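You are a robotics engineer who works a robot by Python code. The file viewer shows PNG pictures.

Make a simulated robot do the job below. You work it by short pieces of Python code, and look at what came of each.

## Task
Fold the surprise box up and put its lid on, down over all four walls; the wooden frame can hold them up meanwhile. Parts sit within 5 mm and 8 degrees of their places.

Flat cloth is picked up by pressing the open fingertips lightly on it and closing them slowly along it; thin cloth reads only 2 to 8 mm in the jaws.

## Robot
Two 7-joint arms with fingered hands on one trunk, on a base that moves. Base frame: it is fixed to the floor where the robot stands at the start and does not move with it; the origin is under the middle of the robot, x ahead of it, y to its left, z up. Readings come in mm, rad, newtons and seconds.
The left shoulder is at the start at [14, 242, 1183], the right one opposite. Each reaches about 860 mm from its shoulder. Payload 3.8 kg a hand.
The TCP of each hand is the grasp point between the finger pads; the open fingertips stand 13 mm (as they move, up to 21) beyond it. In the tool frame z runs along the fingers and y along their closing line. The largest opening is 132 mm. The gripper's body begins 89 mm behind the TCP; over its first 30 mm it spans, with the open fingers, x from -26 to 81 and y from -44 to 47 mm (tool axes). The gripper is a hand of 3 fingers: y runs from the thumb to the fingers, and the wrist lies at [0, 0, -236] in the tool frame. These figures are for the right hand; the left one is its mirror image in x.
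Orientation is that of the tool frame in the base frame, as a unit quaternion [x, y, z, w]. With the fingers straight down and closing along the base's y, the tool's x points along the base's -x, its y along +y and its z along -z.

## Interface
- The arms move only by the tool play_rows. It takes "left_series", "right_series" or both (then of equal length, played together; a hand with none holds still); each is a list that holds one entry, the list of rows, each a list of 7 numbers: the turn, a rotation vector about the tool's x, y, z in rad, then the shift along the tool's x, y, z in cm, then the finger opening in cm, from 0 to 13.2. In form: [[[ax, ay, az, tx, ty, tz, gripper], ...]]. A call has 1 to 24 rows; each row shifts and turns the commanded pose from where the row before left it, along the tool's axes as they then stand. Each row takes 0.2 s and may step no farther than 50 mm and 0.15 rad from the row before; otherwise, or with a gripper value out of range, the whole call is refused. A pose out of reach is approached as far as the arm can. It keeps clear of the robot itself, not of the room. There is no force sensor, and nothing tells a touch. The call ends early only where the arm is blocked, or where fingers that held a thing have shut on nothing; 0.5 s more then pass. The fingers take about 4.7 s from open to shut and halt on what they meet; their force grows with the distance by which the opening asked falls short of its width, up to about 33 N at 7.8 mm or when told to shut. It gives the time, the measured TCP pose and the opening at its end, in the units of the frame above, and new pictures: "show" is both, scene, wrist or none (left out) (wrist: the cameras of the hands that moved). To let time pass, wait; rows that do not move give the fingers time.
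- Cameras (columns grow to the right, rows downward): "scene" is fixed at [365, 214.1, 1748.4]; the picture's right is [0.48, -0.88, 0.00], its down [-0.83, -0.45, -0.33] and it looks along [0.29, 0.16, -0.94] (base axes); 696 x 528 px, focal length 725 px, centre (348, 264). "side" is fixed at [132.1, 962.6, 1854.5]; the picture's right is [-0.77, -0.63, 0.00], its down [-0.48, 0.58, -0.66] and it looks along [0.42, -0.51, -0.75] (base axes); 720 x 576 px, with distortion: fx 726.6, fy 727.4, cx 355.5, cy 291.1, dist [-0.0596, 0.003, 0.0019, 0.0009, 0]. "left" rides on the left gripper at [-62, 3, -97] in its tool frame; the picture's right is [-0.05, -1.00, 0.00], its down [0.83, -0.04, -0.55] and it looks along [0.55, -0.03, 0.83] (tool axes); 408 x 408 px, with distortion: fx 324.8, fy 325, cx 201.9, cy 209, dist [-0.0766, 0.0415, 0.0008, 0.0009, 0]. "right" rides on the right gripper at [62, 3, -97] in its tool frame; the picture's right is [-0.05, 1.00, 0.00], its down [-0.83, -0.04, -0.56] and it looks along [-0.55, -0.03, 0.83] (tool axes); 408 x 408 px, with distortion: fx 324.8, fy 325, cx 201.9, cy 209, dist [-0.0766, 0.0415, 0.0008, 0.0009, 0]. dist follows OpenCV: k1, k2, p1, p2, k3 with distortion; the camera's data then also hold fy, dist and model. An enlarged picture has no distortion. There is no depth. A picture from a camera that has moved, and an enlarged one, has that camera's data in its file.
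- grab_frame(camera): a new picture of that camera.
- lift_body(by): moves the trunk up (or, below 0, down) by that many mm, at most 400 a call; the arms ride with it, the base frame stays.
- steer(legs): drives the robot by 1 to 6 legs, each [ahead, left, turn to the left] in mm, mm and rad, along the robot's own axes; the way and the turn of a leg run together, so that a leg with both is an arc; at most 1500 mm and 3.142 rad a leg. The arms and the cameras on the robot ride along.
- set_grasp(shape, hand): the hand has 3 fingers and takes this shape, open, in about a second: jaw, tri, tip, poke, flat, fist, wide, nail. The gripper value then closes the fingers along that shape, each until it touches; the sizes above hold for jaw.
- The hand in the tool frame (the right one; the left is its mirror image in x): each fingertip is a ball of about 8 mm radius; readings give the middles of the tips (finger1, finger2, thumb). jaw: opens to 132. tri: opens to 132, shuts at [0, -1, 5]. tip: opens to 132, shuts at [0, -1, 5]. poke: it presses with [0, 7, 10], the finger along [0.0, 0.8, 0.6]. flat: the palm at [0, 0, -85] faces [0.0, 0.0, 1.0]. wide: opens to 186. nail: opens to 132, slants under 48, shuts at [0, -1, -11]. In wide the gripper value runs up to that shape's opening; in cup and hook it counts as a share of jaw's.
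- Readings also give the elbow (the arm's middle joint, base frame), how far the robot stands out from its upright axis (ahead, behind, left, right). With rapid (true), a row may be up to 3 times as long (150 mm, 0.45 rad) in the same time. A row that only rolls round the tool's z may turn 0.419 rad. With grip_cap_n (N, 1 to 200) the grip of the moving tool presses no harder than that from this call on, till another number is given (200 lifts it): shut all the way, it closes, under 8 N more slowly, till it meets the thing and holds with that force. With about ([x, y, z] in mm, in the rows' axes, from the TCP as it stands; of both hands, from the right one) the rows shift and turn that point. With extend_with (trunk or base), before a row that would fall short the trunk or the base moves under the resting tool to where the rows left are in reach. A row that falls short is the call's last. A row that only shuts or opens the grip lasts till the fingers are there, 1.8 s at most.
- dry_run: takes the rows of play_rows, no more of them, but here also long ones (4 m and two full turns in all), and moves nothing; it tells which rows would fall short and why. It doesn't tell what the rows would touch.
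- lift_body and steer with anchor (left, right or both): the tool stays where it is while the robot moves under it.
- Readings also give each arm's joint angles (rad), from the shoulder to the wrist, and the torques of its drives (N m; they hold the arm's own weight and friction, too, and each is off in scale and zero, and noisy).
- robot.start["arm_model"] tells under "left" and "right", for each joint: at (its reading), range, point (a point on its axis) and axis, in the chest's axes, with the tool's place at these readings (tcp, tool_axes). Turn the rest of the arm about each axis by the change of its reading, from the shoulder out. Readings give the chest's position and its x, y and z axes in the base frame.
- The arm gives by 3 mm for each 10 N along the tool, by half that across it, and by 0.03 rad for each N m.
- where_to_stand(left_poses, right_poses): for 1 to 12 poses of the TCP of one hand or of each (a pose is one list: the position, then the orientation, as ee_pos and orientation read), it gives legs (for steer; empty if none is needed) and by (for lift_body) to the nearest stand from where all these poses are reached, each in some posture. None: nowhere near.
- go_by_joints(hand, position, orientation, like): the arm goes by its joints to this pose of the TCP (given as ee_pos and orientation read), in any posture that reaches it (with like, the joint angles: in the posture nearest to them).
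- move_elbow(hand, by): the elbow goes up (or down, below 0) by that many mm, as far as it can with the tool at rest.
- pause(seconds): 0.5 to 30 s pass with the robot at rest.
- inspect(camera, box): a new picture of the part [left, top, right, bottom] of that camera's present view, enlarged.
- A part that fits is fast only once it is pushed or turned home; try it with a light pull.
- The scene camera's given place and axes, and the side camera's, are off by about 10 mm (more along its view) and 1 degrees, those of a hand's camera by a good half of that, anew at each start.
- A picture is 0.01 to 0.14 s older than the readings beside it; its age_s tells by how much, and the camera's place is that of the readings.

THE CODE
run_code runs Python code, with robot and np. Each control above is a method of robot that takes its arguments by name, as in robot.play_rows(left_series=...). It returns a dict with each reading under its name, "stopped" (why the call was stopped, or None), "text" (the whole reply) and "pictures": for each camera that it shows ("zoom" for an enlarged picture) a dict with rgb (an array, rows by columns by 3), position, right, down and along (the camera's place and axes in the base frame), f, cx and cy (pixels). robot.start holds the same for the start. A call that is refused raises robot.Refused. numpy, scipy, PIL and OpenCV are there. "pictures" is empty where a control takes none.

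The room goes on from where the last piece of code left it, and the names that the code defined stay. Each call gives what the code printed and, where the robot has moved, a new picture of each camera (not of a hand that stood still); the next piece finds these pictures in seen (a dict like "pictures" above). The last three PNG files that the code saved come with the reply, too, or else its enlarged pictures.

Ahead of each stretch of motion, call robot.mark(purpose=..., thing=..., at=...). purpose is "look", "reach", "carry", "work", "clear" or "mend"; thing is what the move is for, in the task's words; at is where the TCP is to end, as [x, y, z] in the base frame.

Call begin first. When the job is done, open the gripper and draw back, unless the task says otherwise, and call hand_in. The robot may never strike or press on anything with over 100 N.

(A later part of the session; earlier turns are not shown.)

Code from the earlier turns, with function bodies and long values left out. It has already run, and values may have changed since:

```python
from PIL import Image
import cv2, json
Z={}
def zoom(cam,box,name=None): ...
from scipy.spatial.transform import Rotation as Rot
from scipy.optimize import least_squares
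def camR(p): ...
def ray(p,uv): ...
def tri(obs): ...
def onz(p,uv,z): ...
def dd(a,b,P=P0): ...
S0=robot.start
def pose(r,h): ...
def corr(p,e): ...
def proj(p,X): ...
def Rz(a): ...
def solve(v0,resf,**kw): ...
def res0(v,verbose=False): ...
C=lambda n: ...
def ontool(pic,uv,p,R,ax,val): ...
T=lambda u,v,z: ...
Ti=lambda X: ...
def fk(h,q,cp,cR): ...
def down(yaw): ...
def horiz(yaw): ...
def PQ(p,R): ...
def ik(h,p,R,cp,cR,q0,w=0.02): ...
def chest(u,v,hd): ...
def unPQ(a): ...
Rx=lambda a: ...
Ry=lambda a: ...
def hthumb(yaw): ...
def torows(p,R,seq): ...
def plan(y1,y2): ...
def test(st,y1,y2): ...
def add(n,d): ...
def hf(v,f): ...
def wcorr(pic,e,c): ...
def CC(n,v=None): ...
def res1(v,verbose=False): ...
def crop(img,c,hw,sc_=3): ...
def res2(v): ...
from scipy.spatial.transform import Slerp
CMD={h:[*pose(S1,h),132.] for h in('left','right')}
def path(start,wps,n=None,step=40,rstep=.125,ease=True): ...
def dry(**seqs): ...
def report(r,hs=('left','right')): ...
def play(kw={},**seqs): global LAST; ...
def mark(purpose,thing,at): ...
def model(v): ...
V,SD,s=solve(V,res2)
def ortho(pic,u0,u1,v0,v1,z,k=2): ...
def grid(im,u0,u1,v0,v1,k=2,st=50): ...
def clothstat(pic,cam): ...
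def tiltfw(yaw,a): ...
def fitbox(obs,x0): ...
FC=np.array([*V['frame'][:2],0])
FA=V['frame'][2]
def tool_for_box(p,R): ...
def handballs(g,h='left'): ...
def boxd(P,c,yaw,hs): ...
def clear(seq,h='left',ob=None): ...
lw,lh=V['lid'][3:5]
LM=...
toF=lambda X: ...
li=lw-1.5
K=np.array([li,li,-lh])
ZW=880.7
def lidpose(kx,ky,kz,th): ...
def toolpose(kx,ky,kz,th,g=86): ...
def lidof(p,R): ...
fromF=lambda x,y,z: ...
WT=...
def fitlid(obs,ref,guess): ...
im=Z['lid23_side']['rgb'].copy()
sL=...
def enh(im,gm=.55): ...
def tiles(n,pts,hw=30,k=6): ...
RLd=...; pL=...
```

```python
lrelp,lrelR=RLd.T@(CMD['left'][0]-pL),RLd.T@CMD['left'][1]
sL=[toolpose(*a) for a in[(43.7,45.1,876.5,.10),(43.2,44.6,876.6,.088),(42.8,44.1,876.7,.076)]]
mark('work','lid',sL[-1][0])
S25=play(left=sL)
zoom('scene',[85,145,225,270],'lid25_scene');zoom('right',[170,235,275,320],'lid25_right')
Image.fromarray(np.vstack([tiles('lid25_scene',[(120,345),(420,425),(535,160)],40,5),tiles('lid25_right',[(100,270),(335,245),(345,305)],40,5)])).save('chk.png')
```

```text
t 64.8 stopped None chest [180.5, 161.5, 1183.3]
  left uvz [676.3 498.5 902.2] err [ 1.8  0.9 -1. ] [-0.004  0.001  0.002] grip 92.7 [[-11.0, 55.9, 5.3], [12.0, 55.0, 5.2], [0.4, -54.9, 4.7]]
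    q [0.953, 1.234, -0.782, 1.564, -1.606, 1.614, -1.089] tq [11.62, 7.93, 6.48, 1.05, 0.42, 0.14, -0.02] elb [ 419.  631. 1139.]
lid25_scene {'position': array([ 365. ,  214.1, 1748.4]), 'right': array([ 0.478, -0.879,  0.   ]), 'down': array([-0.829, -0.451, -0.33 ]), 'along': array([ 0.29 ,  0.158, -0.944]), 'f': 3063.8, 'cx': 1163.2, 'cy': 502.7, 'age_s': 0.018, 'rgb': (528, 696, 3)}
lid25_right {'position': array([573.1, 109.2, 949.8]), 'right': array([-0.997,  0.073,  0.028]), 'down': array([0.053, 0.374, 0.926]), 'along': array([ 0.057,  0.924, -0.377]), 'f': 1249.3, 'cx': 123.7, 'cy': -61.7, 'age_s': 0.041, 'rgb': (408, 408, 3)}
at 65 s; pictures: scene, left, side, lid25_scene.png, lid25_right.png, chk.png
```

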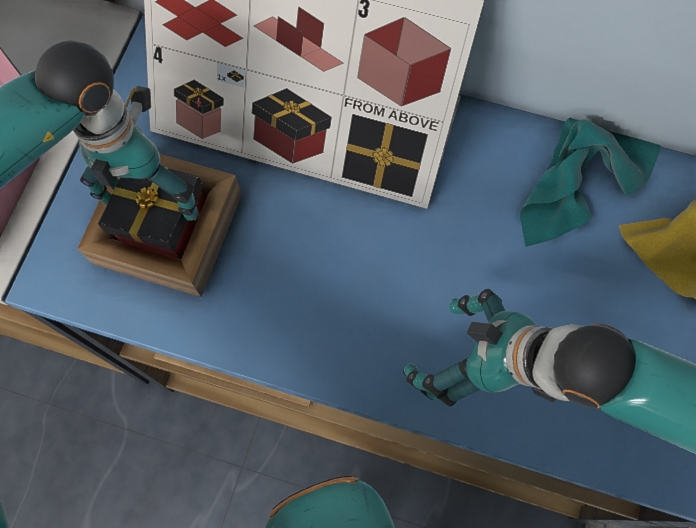

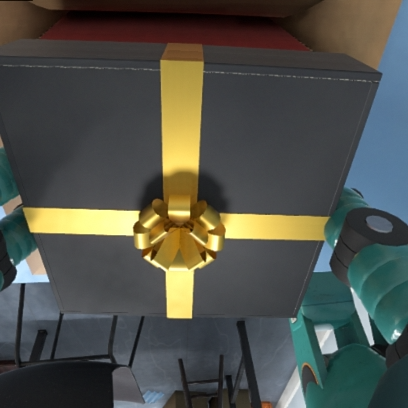

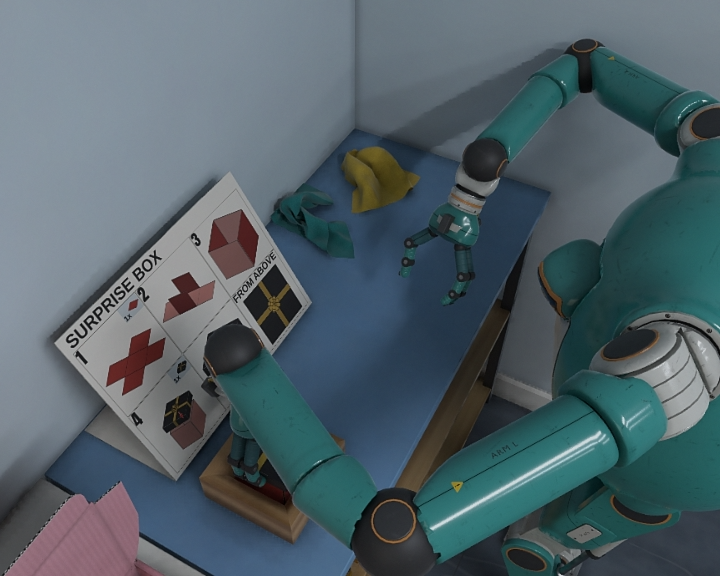

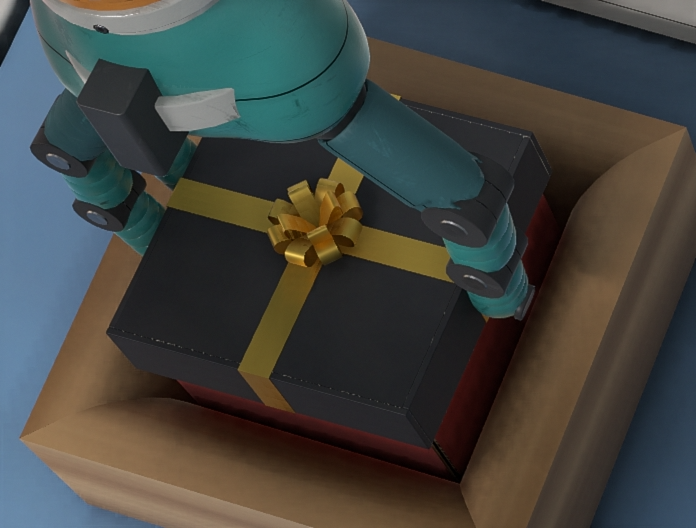

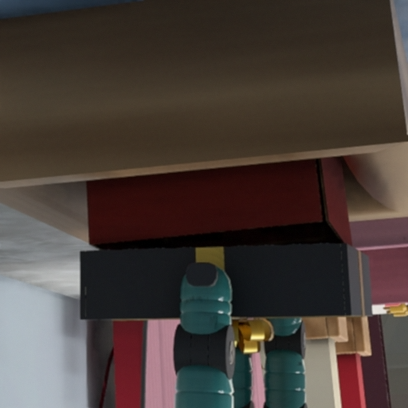

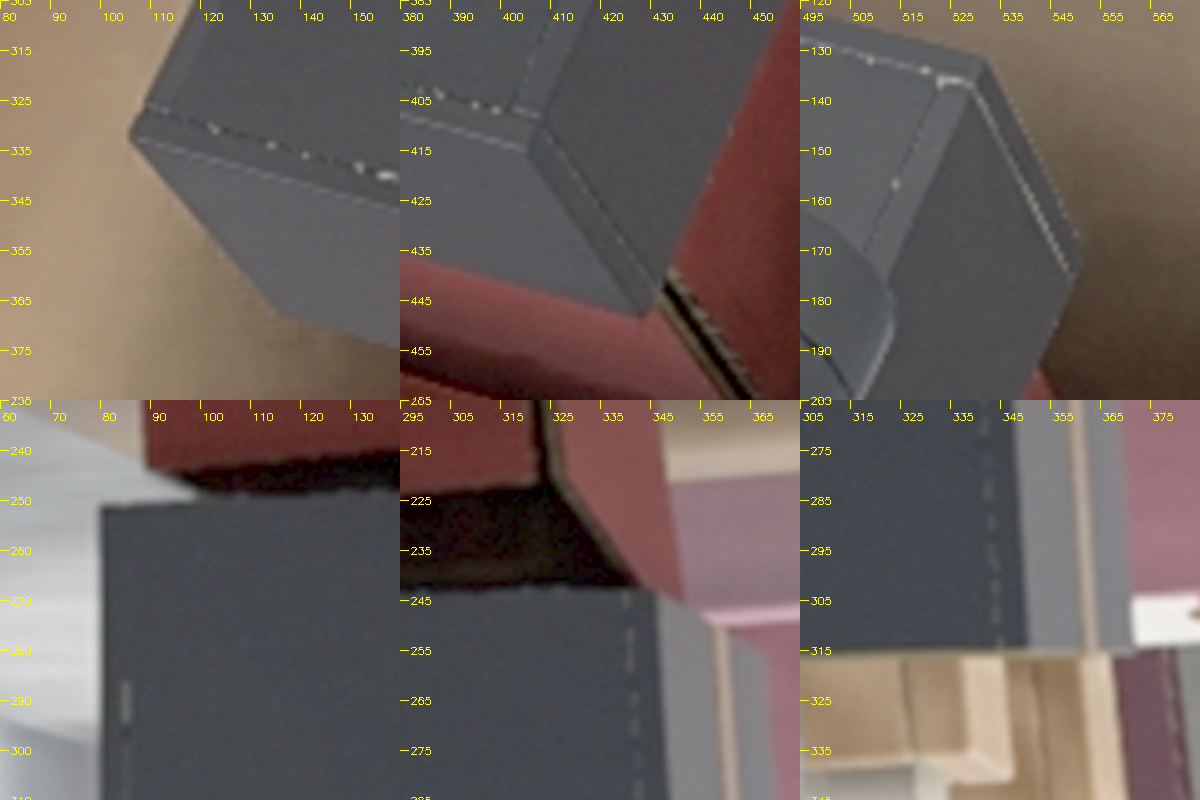

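```python
refR=lambda:[(WT['love_k'],proj(CC('lid23_right'),WT['love_k'])[0]+[2.7,.7])]
pL,RLd=fitlid({'lid25_scene':dict(l4=(106,332),l4b=(136,368),l3=(406,415),l3b=(429,449),l2=(532,132),l2b=(551.5,171)),
 'lid25_right':dict(l2b=(80,251),l2=(80,319),l3b=(346,243.5),l3=(350.5,315),l4b=(368,256),l4=(372,314.5))},{'lid25_right':refR()},lidof(*CMD['left'][:2]))
```

```text
lid25_right [array([ 2.6, -0. ])]
rms 0.6482416025612887 d [-0.954 -0.637  0.257] [-0.002 -0.027 -0.003]
 inner corner [ 42.808  43.291 878.125]
 inner corner [ 42.633 -51.319 885.478]
 inner corner [-51.972  43.826 882.756]
 inner corner [-52.147 -50.784 890.108]
at 65 s; pictures: none, as the robot has not moved
```

```python
pe,Re=lidof(*CMD['left'][:2])
pm=(pe+pL)/2;Rm=Slerp([0,1],Rot.from_matrix([Re,RLd]))(.5).as_matrix()
lrelp,lrelR=Rm.T@(CMD['left'][0]-pm),Rm.T@CMD['left'][1]
print(toF(pm+Rm@K))
sL=[toolpose(*a) for a in[(43.2,43.9,876.3,.055),(43.6,44.1,875.5,.038),(43.9,44.3,874.8,.02),(44.6,44.9,874,.005),(45.8,46.0,872,0),(46.8,46.9,869.5,0),(47.0,47.1,867,0)]]
mark('work','lid',sL[-1][0])
S26=play(left=sL)
zoom('scene',[85,145,225,270],'lid26_scene');zoom('right',[170,235,275,320],'lid26_right');zoom('side',[215,415,315,505],'lid26_side');
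```

```text
[ 42.808  43.696 877.409]
t 66.6 stopped None chest [180.5, 161.5, 1183.3]
  left uvz [679.4 498.1 883.9] err [ 2.  -1.1 -2.3] [-0.005  0.003 -0.001] grip 92.7 [[-11.0, 55.9, 5.3], [12.0, 55.0, 5.2], [0.4, -54.9, 4.7]]
    q [0.93, 1.234, -0.81, 1.634, -1.71, 1.559, -1.023] tq [11.89, 9.16, 6.65, 1.22, 0.1, 0.04, 0.09] elb [ 418.  630. 1135.]
lid26_scene {'position': array([ 365. ,  214.1, 1748.4]), 'right': array([ 0.478, -0.879,  0.   ]), 'down': array([-0.829, -0.451, -0.33 ]), 'along': array([ 0.29 ,  0.158, -0.944]), 'f': 3063.8, 'cx': 1163.2, 'cy': 502.7, 'age_s': 0.035, 'rgb': (528, 696, 3)}
lid26_right {'position': array([573.2, 109.1, 949.9]), 'right': array([-0.997,  0.073,  0.028]), 'down': array([0.053, 0.374, 0.926]), 'along': array([ 0.057,  0.924, -0.377]), 'f': 1249.3, 'cx': 123.7, 'cy': -61.7, 'age_s': 0.024, 'rgb': (408, 408, 3)}
lid26_side {'position': array([ 132.1,  962.6, 1854.5]), 'right': array([-0.773, -0.634,  0.   ]), 'down': array([-0.477,  0.581, -0.659]), 'along': array([ 0.418, -0.51 , -0.752]), 'f': 4618.0, 'cx': 938.7, 'cy': -787.4, 'age_s': 0.049, 'rgb': (579, 720, 3)}
at 67 s; pictures: scene, left, side, lid26_scene.png, lid26_right.png, lid26_side.png
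```

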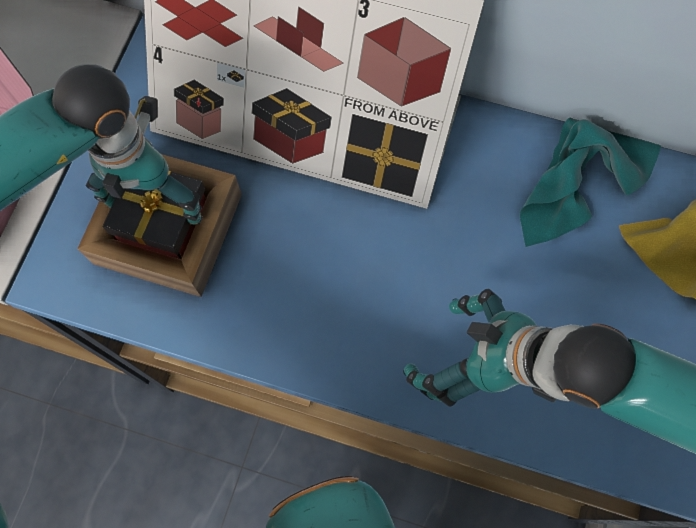

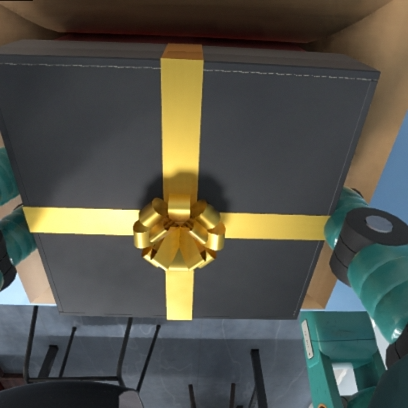

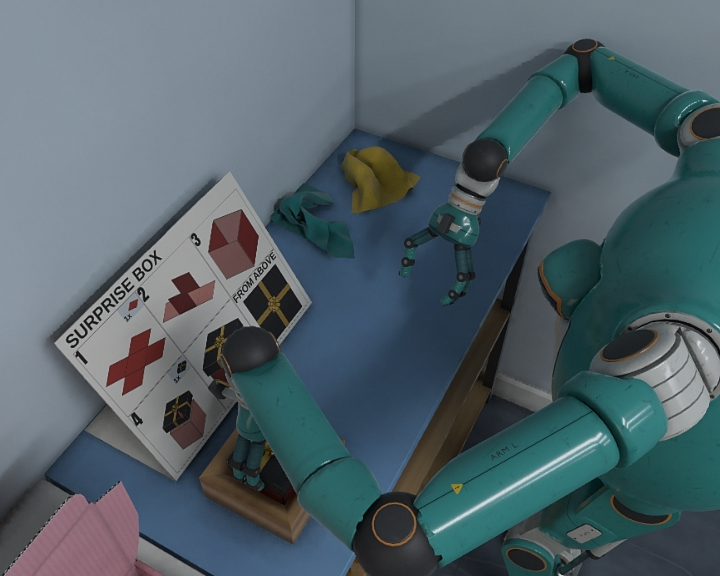

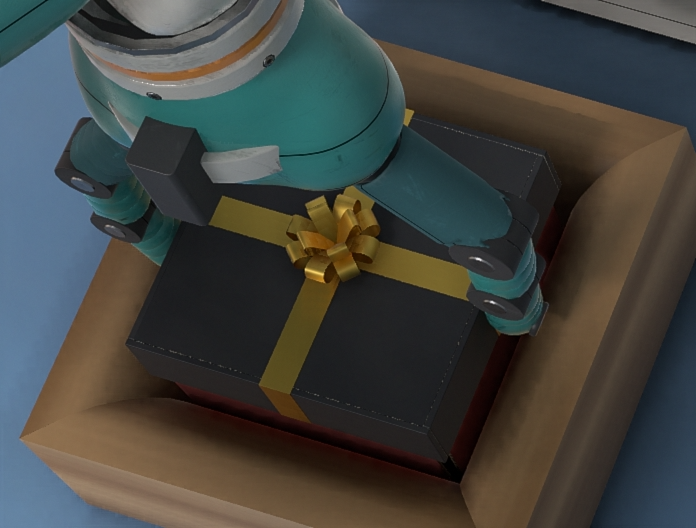

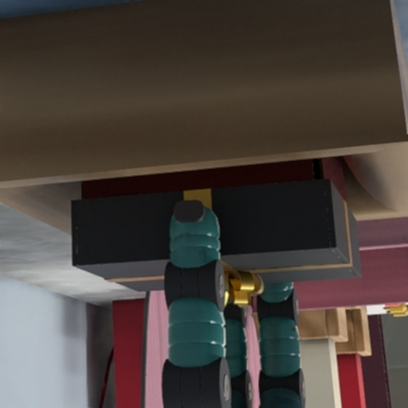

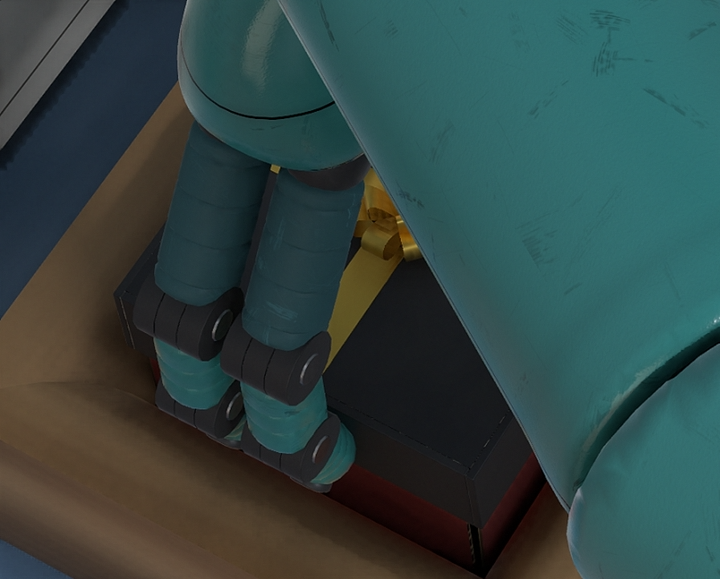

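```python
pL,RLd=fitlid({'lid26_scene':dict(l4=(126,344),l4b=(150,376),l3=(426,433),l3b=(443,464),l2=(546,153),l2b=(561,187)),
 'lid26_right':dict(l2b=(71,200),l2=(72,265),l3b=(330,179),l3=(336,247),l4=(362,276)),'lid26_side':dict(l1=(113,295),l4=(473,478),l4b=(480,528))},{'lid26_right':refR()},lidof(*CMD['left'][:2]))
dz=(ZW+2)-pL[2];print(toF(pL),dz)
assert -12<dz<-5
tgt=CMD['left'][0]+[0,0,dz-2.5]
mark('work','lid',tgt)
S27=play(left=path(CMD['left'],[(tgt,CMD['left'][1],86)],n=5))
zoom('scene',[85,145,225,270],'lid27_scene');zoom('right',[170,235,275,320],'lid27_right');zoom('side',[215,415,315,505],'lid27_side');
```

```text
lid26_right [array([2.2, 0.2])]
rms 1.1654444097909924 d [-0.197 -0.861 -0.838] [-0.004  0.014 -0.004]
 inner corner [ 46.675  45.932 865.339]
 inner corner [ 46.253 -48.961 865.701]
 inner corner [-48.211  46.359 866.627]
 inner corner [-48.633 -48.535 866.99 ]
[ -0.644  -1.209 890.76 ] -8.060167943715669
t 67.8 stopped None chest [180.1, 161.3, 1183.4]
  left uvz [681.6 498.6 876.9] err [ 4.2 -0.6  1.3] [-0.007  0.001  0.003] grip 92.6 [[-11.0, 55.9, 5.3], [12.0, 55.0, 5.2], [0.4, -54.9, 4.7]]
    q [0.922, 1.223, -0.817, 1.623, -1.723, 1.545, -1.028] tq [11.47, 7.14, 5.12, 0.29, 0.0, 0.02, 0.0] elb [ 417.  627. 1129.]
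lid27_scene {'position': array([ 365. ,  214.1, 1748.4]), 'right': array([ 0.478, -0.879,  0.   ]), 'down': array([-0.829, -0.451, -0.33 ]), 'along': array([ 0.29 ,  0.158, -0.944]), 'f': 3063.8, 'cx': 1163.2, 'cy': 502.7, 'age_s': 0.035, 'rgb': (528, 696, 3)}
lid27_right {'position': array([573. , 109. , 950.1]), 'right': array([-0.997,  0.073,  0.027]), 'down': array([0.052, 0.374, 0.926]), 'along': array([ 0.057,  0.924, -0.377]), 'f': 1249.3, 'cx': 123.7, 'cy': -61.7, 'age_s': 0.024, 'rgb': (408, 408, 3)}
lid27_side {'position': array([ 132.1,  962.6, 1854.5]), 'right': array([-0.773, -0.634,  0.   ]), 'down': array([-0.477,  0.581, -0.659]), 'along': array([ 0.418, -0.51 , -0.752]), 'f': 4618.0, 'cx': 938.7, 'cy': -787.4, 'age_s': 0.048, 'rgb': (579, 720, 3)}
at 68 s; pictures: scene, left, side, lid27_scene.png, lid27_right.png, lid27_side.png
```

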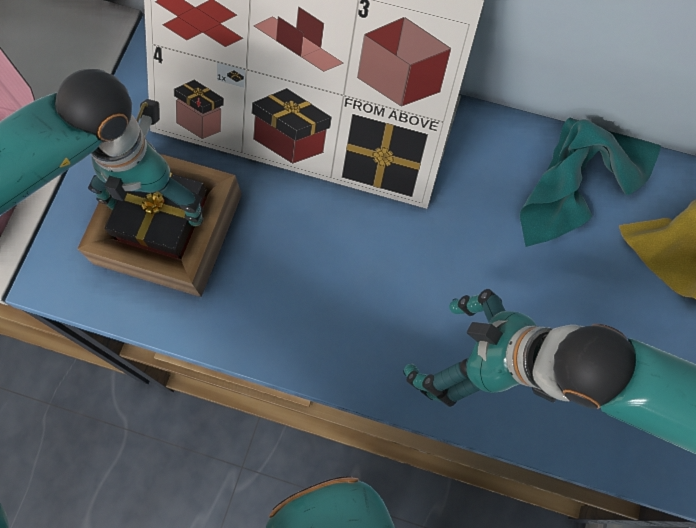

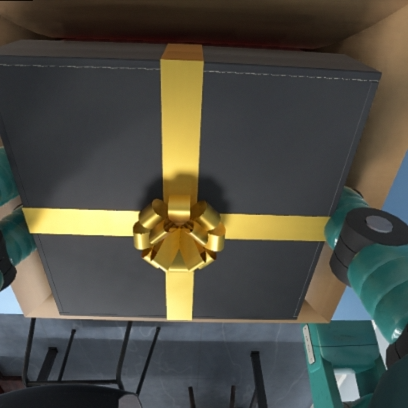

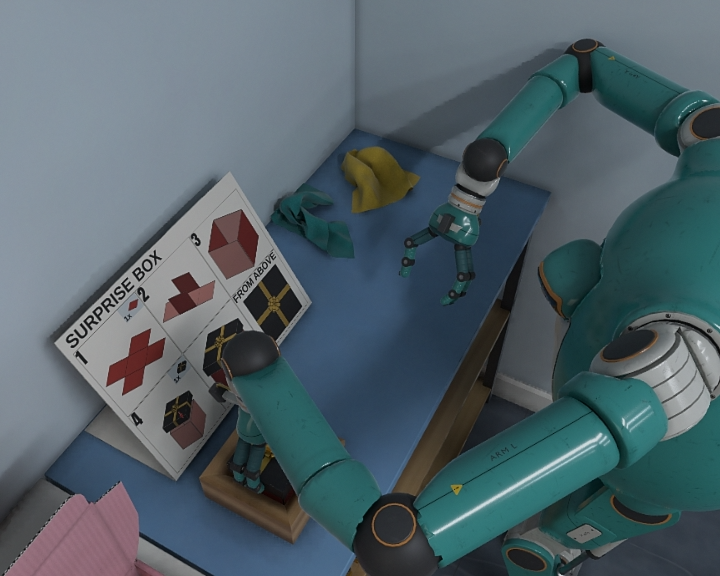

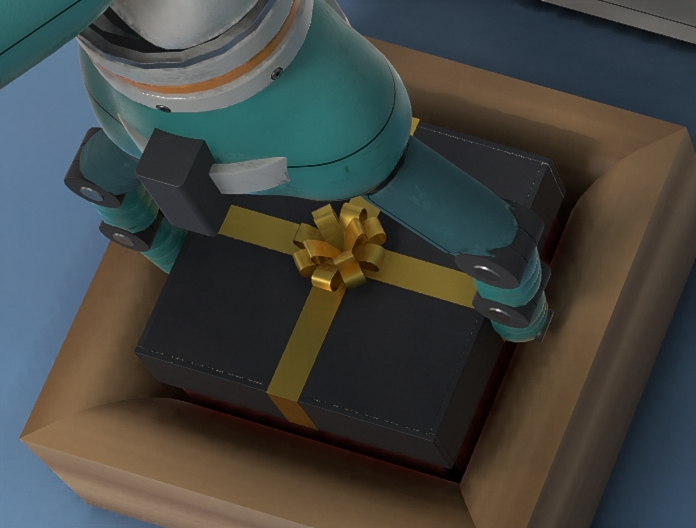

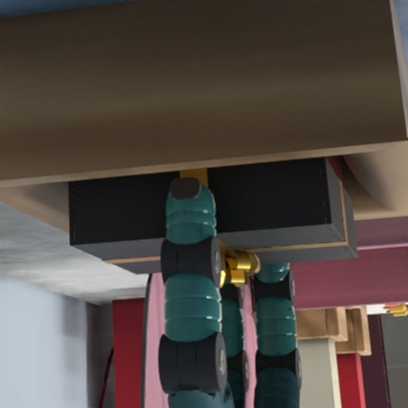

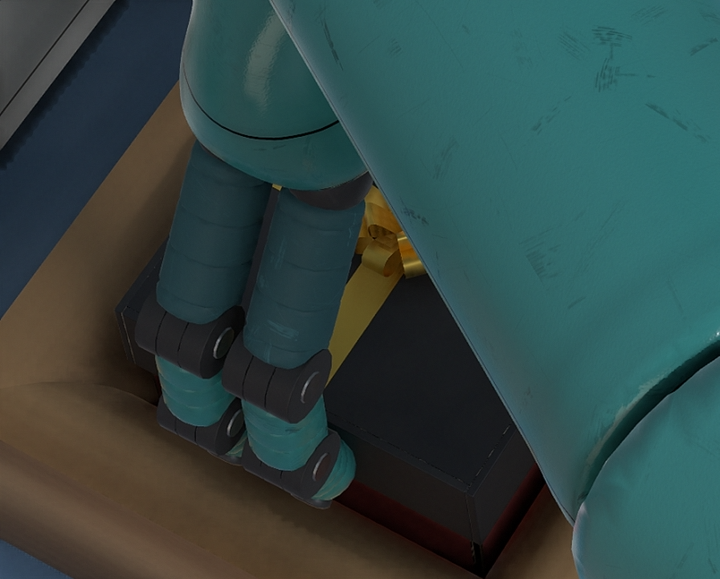

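```python
p0,R0,_=CMD['left']
sL=[(p0+[0,0,2.5],R0,96),(p0+[0,0,2.5],R0,118)]
end=T(520,490,990)
sL+=path(sL[-1],[(p0+[0,0,55],R0,126),(end,R0,132)],n=10)
print(dry(left=sL))
mark('clear','lid',end)
S28=play(kw=dict(grip_cap_n=16),left=sL)
zoom('scene',[70,135,250,305],'end_scene');zoom('right',[150,220,290,320],'end_right');zoom('side',[195,390,355,550],'end_side');
```

```text
every row is in reach
left fingertips at the last pose, as now bent (base frame): [[419.0, 637.0, 983.0], [396.0, 632.0, 984.0], [429.0, 527.0, 986.0]]
t 71.6 stopped None chest [180.3, 161.3, 1183.3]
  left uvz [520.4 488.9 990.2] err [ 0.4 -1.1  0.2] [-0.005  0.001  0.001] grip 130.9 [[-11.8, 73.7, 5.6], [11.6, 74.3, 5.1], [0.0, -76.1, 4.1]]
    q [0.74, 1.801, -0.583, 2.267, -1.349, 1.443, -0.817] tq [6.99, 8.54, 5.91, -1.33, 0.11, 0.13, -0.08] elb [ 294.  674. 1263.]
end_scene {'position': array([ 365. ,  214.1, 1748.4]), 'right': array([ 0.478, -0.879,  0.   ]), 'down': array([-0.829, -0.451, -0.33 ]), 'along': array([ 0.29 ,  0.158, -0.944]), 'f': 2252.8, 'cx': 931.9, 'cy': 400.7, 'age_s': 0.034, 'rgb': (528, 696, 3)}
end_right {'position': array([573.2, 107.5, 951.1]), 'right': array([-0.997,  0.074,  0.027]), 'down': array([0.053, 0.373, 0.926]), 'along': array([ 0.058,  0.925, -0.375]), 'f': 936.1, 'cx': 151.1, 'cy': 26.3, 'age_s': 0.024, 'rgb': (408, 408, 3)}
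end_side {'position': array([ 132.1,  962.6, 1854.5]), 'right': array([-0.773, -0.634,  0.   ]), 'down': array([-0.477,  0.581, -0.659]), 'along': array([ 0.418, -0.51 , -0.752]), 'f': 2594.2, 'cx': 650.2, 'cy': -352.9, 'age_s': 0.048, 'rgb': (579, 720, 3)}
at 72 s; pictures: scene, left, side, end_scene.png, end_right.png, end_side.png
```

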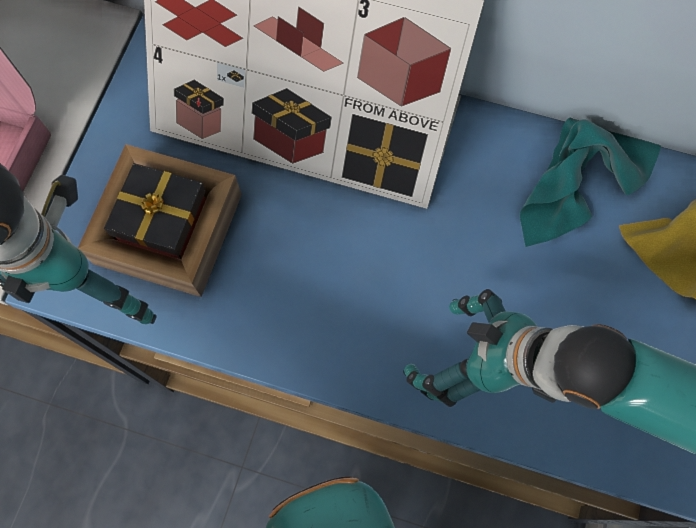

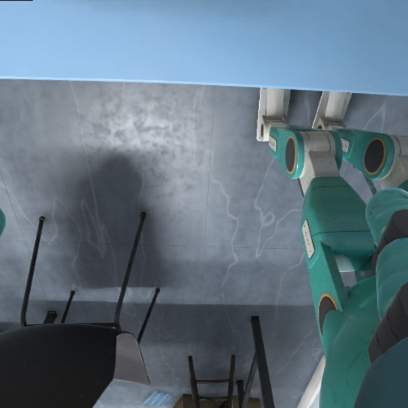

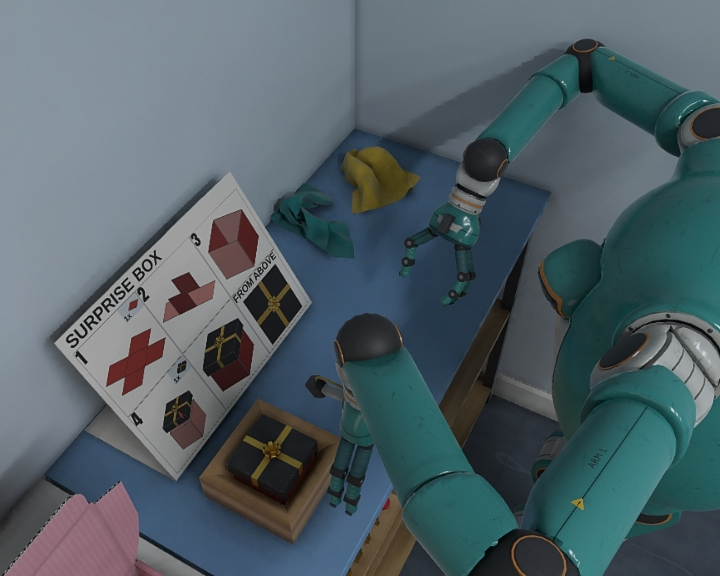

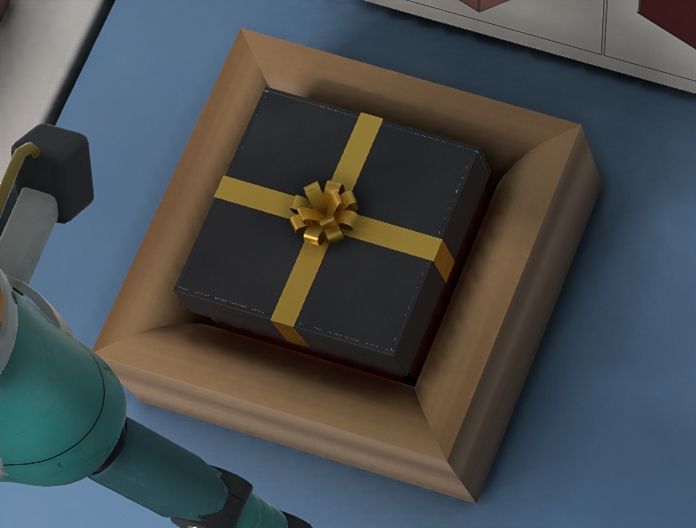

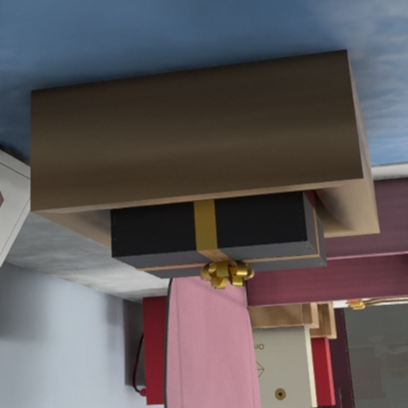

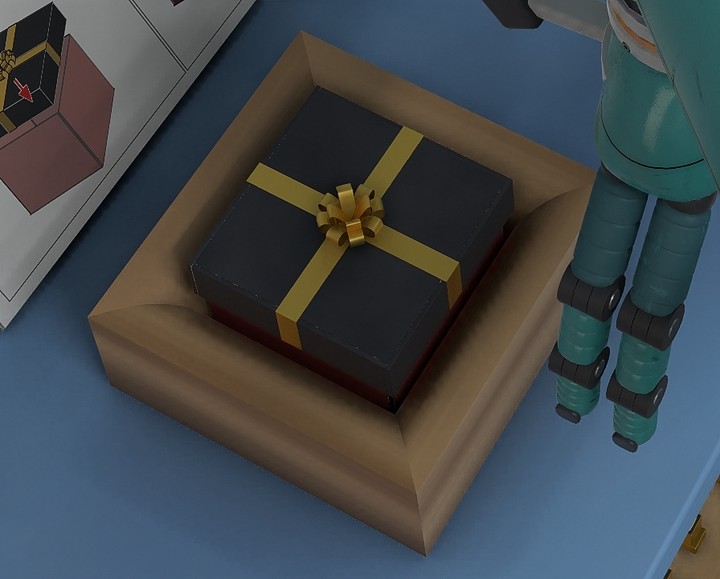

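```python
for k,a,b in[('l1',(266,87),(190,266)),('l2',(480,148),(318,85)),('l3',(394,357),(513,181)),('l4',(174,290),(387,370)),('f1',(241,27),(87,317)),('f2',(581,123),(301,30))]:
    X,e=tri([(CC('end_scene'),a),(CC('end_side'),b)]);print(k,toF(X),e)
def cs(pic,cam):
    im,uu,vv=ortho(corr(pic,V[cam]),770,1070,-220,100,810)
    hsv=cv2.cvtColor(im,cv2.COLOR_RGB2HSV);m=(hsv[...,0]>78)&(hsv[...,0]<98)&(hsv[...,1]>90)
    m=cv2.morphologyEx(m.astype(np.uint8),cv2.MORPH_OPEN,np.ones((5,5)))
    n,lab,stt,_=cv2.connectedComponentsWithStats(m);m=lab==1+np.argmax(stt[1:,4])
    Pn=np.stack([uu[m],vv[m]],1);w,E=np.linalg.eigh(np.cov(Pn.T))
    print(cam,'centroid',Pn.mean(0),'area',m.sum()/4,'axis',np.degrees(np.arctan(E[1,1]/E[0,1])))
    return grid(im,770,1070,-220,100)
Image.fromarray(np.hstack([cs(S0['pictures']['scene'],'scene'),cs(seen['scene'],'scene')])).save('cloth_cmp.png')
cs(S0['pictures']['side'],'side');cs(seen['side'],'side');
```

```text
l1 [ 48.047  48.41  882.512] [0.433 0.433]
l2 [ 48.595 -49.327 883.123] [0.049 0.049]
l3 [-49.382 -49.266 882.129] [0.021 0.021]
l4 [-48.589  48.777 882.074] [0.275 0.275]
f1 [ 80.371  80.192 862.027] [0.02 0.02]
f2 [ 80.134 -79.724 863.015] [0.243 0.243]
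scene centroid [938.066 -23.146] area 18839.5 axis -28.078311511972053
scene centroid [925.877 -33.089] area 16921.5 axis -30.37734146273021
side centroid [938.487 -26.704] area 19966.75 axis -32.46465054330305
side centroid [929.881 -30.724] area 18398.25 axis -27.574640543262653
at 72 s; pictures: cloth_cmp.png
```

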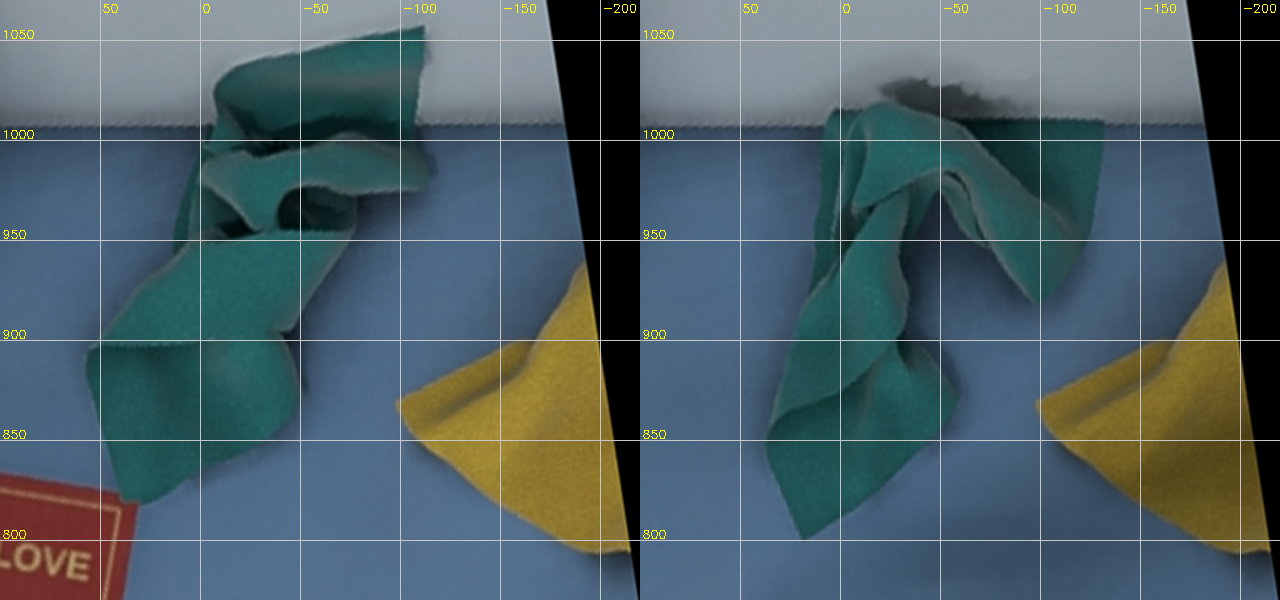

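Request:
hand_in()

```text
Handed in.
```

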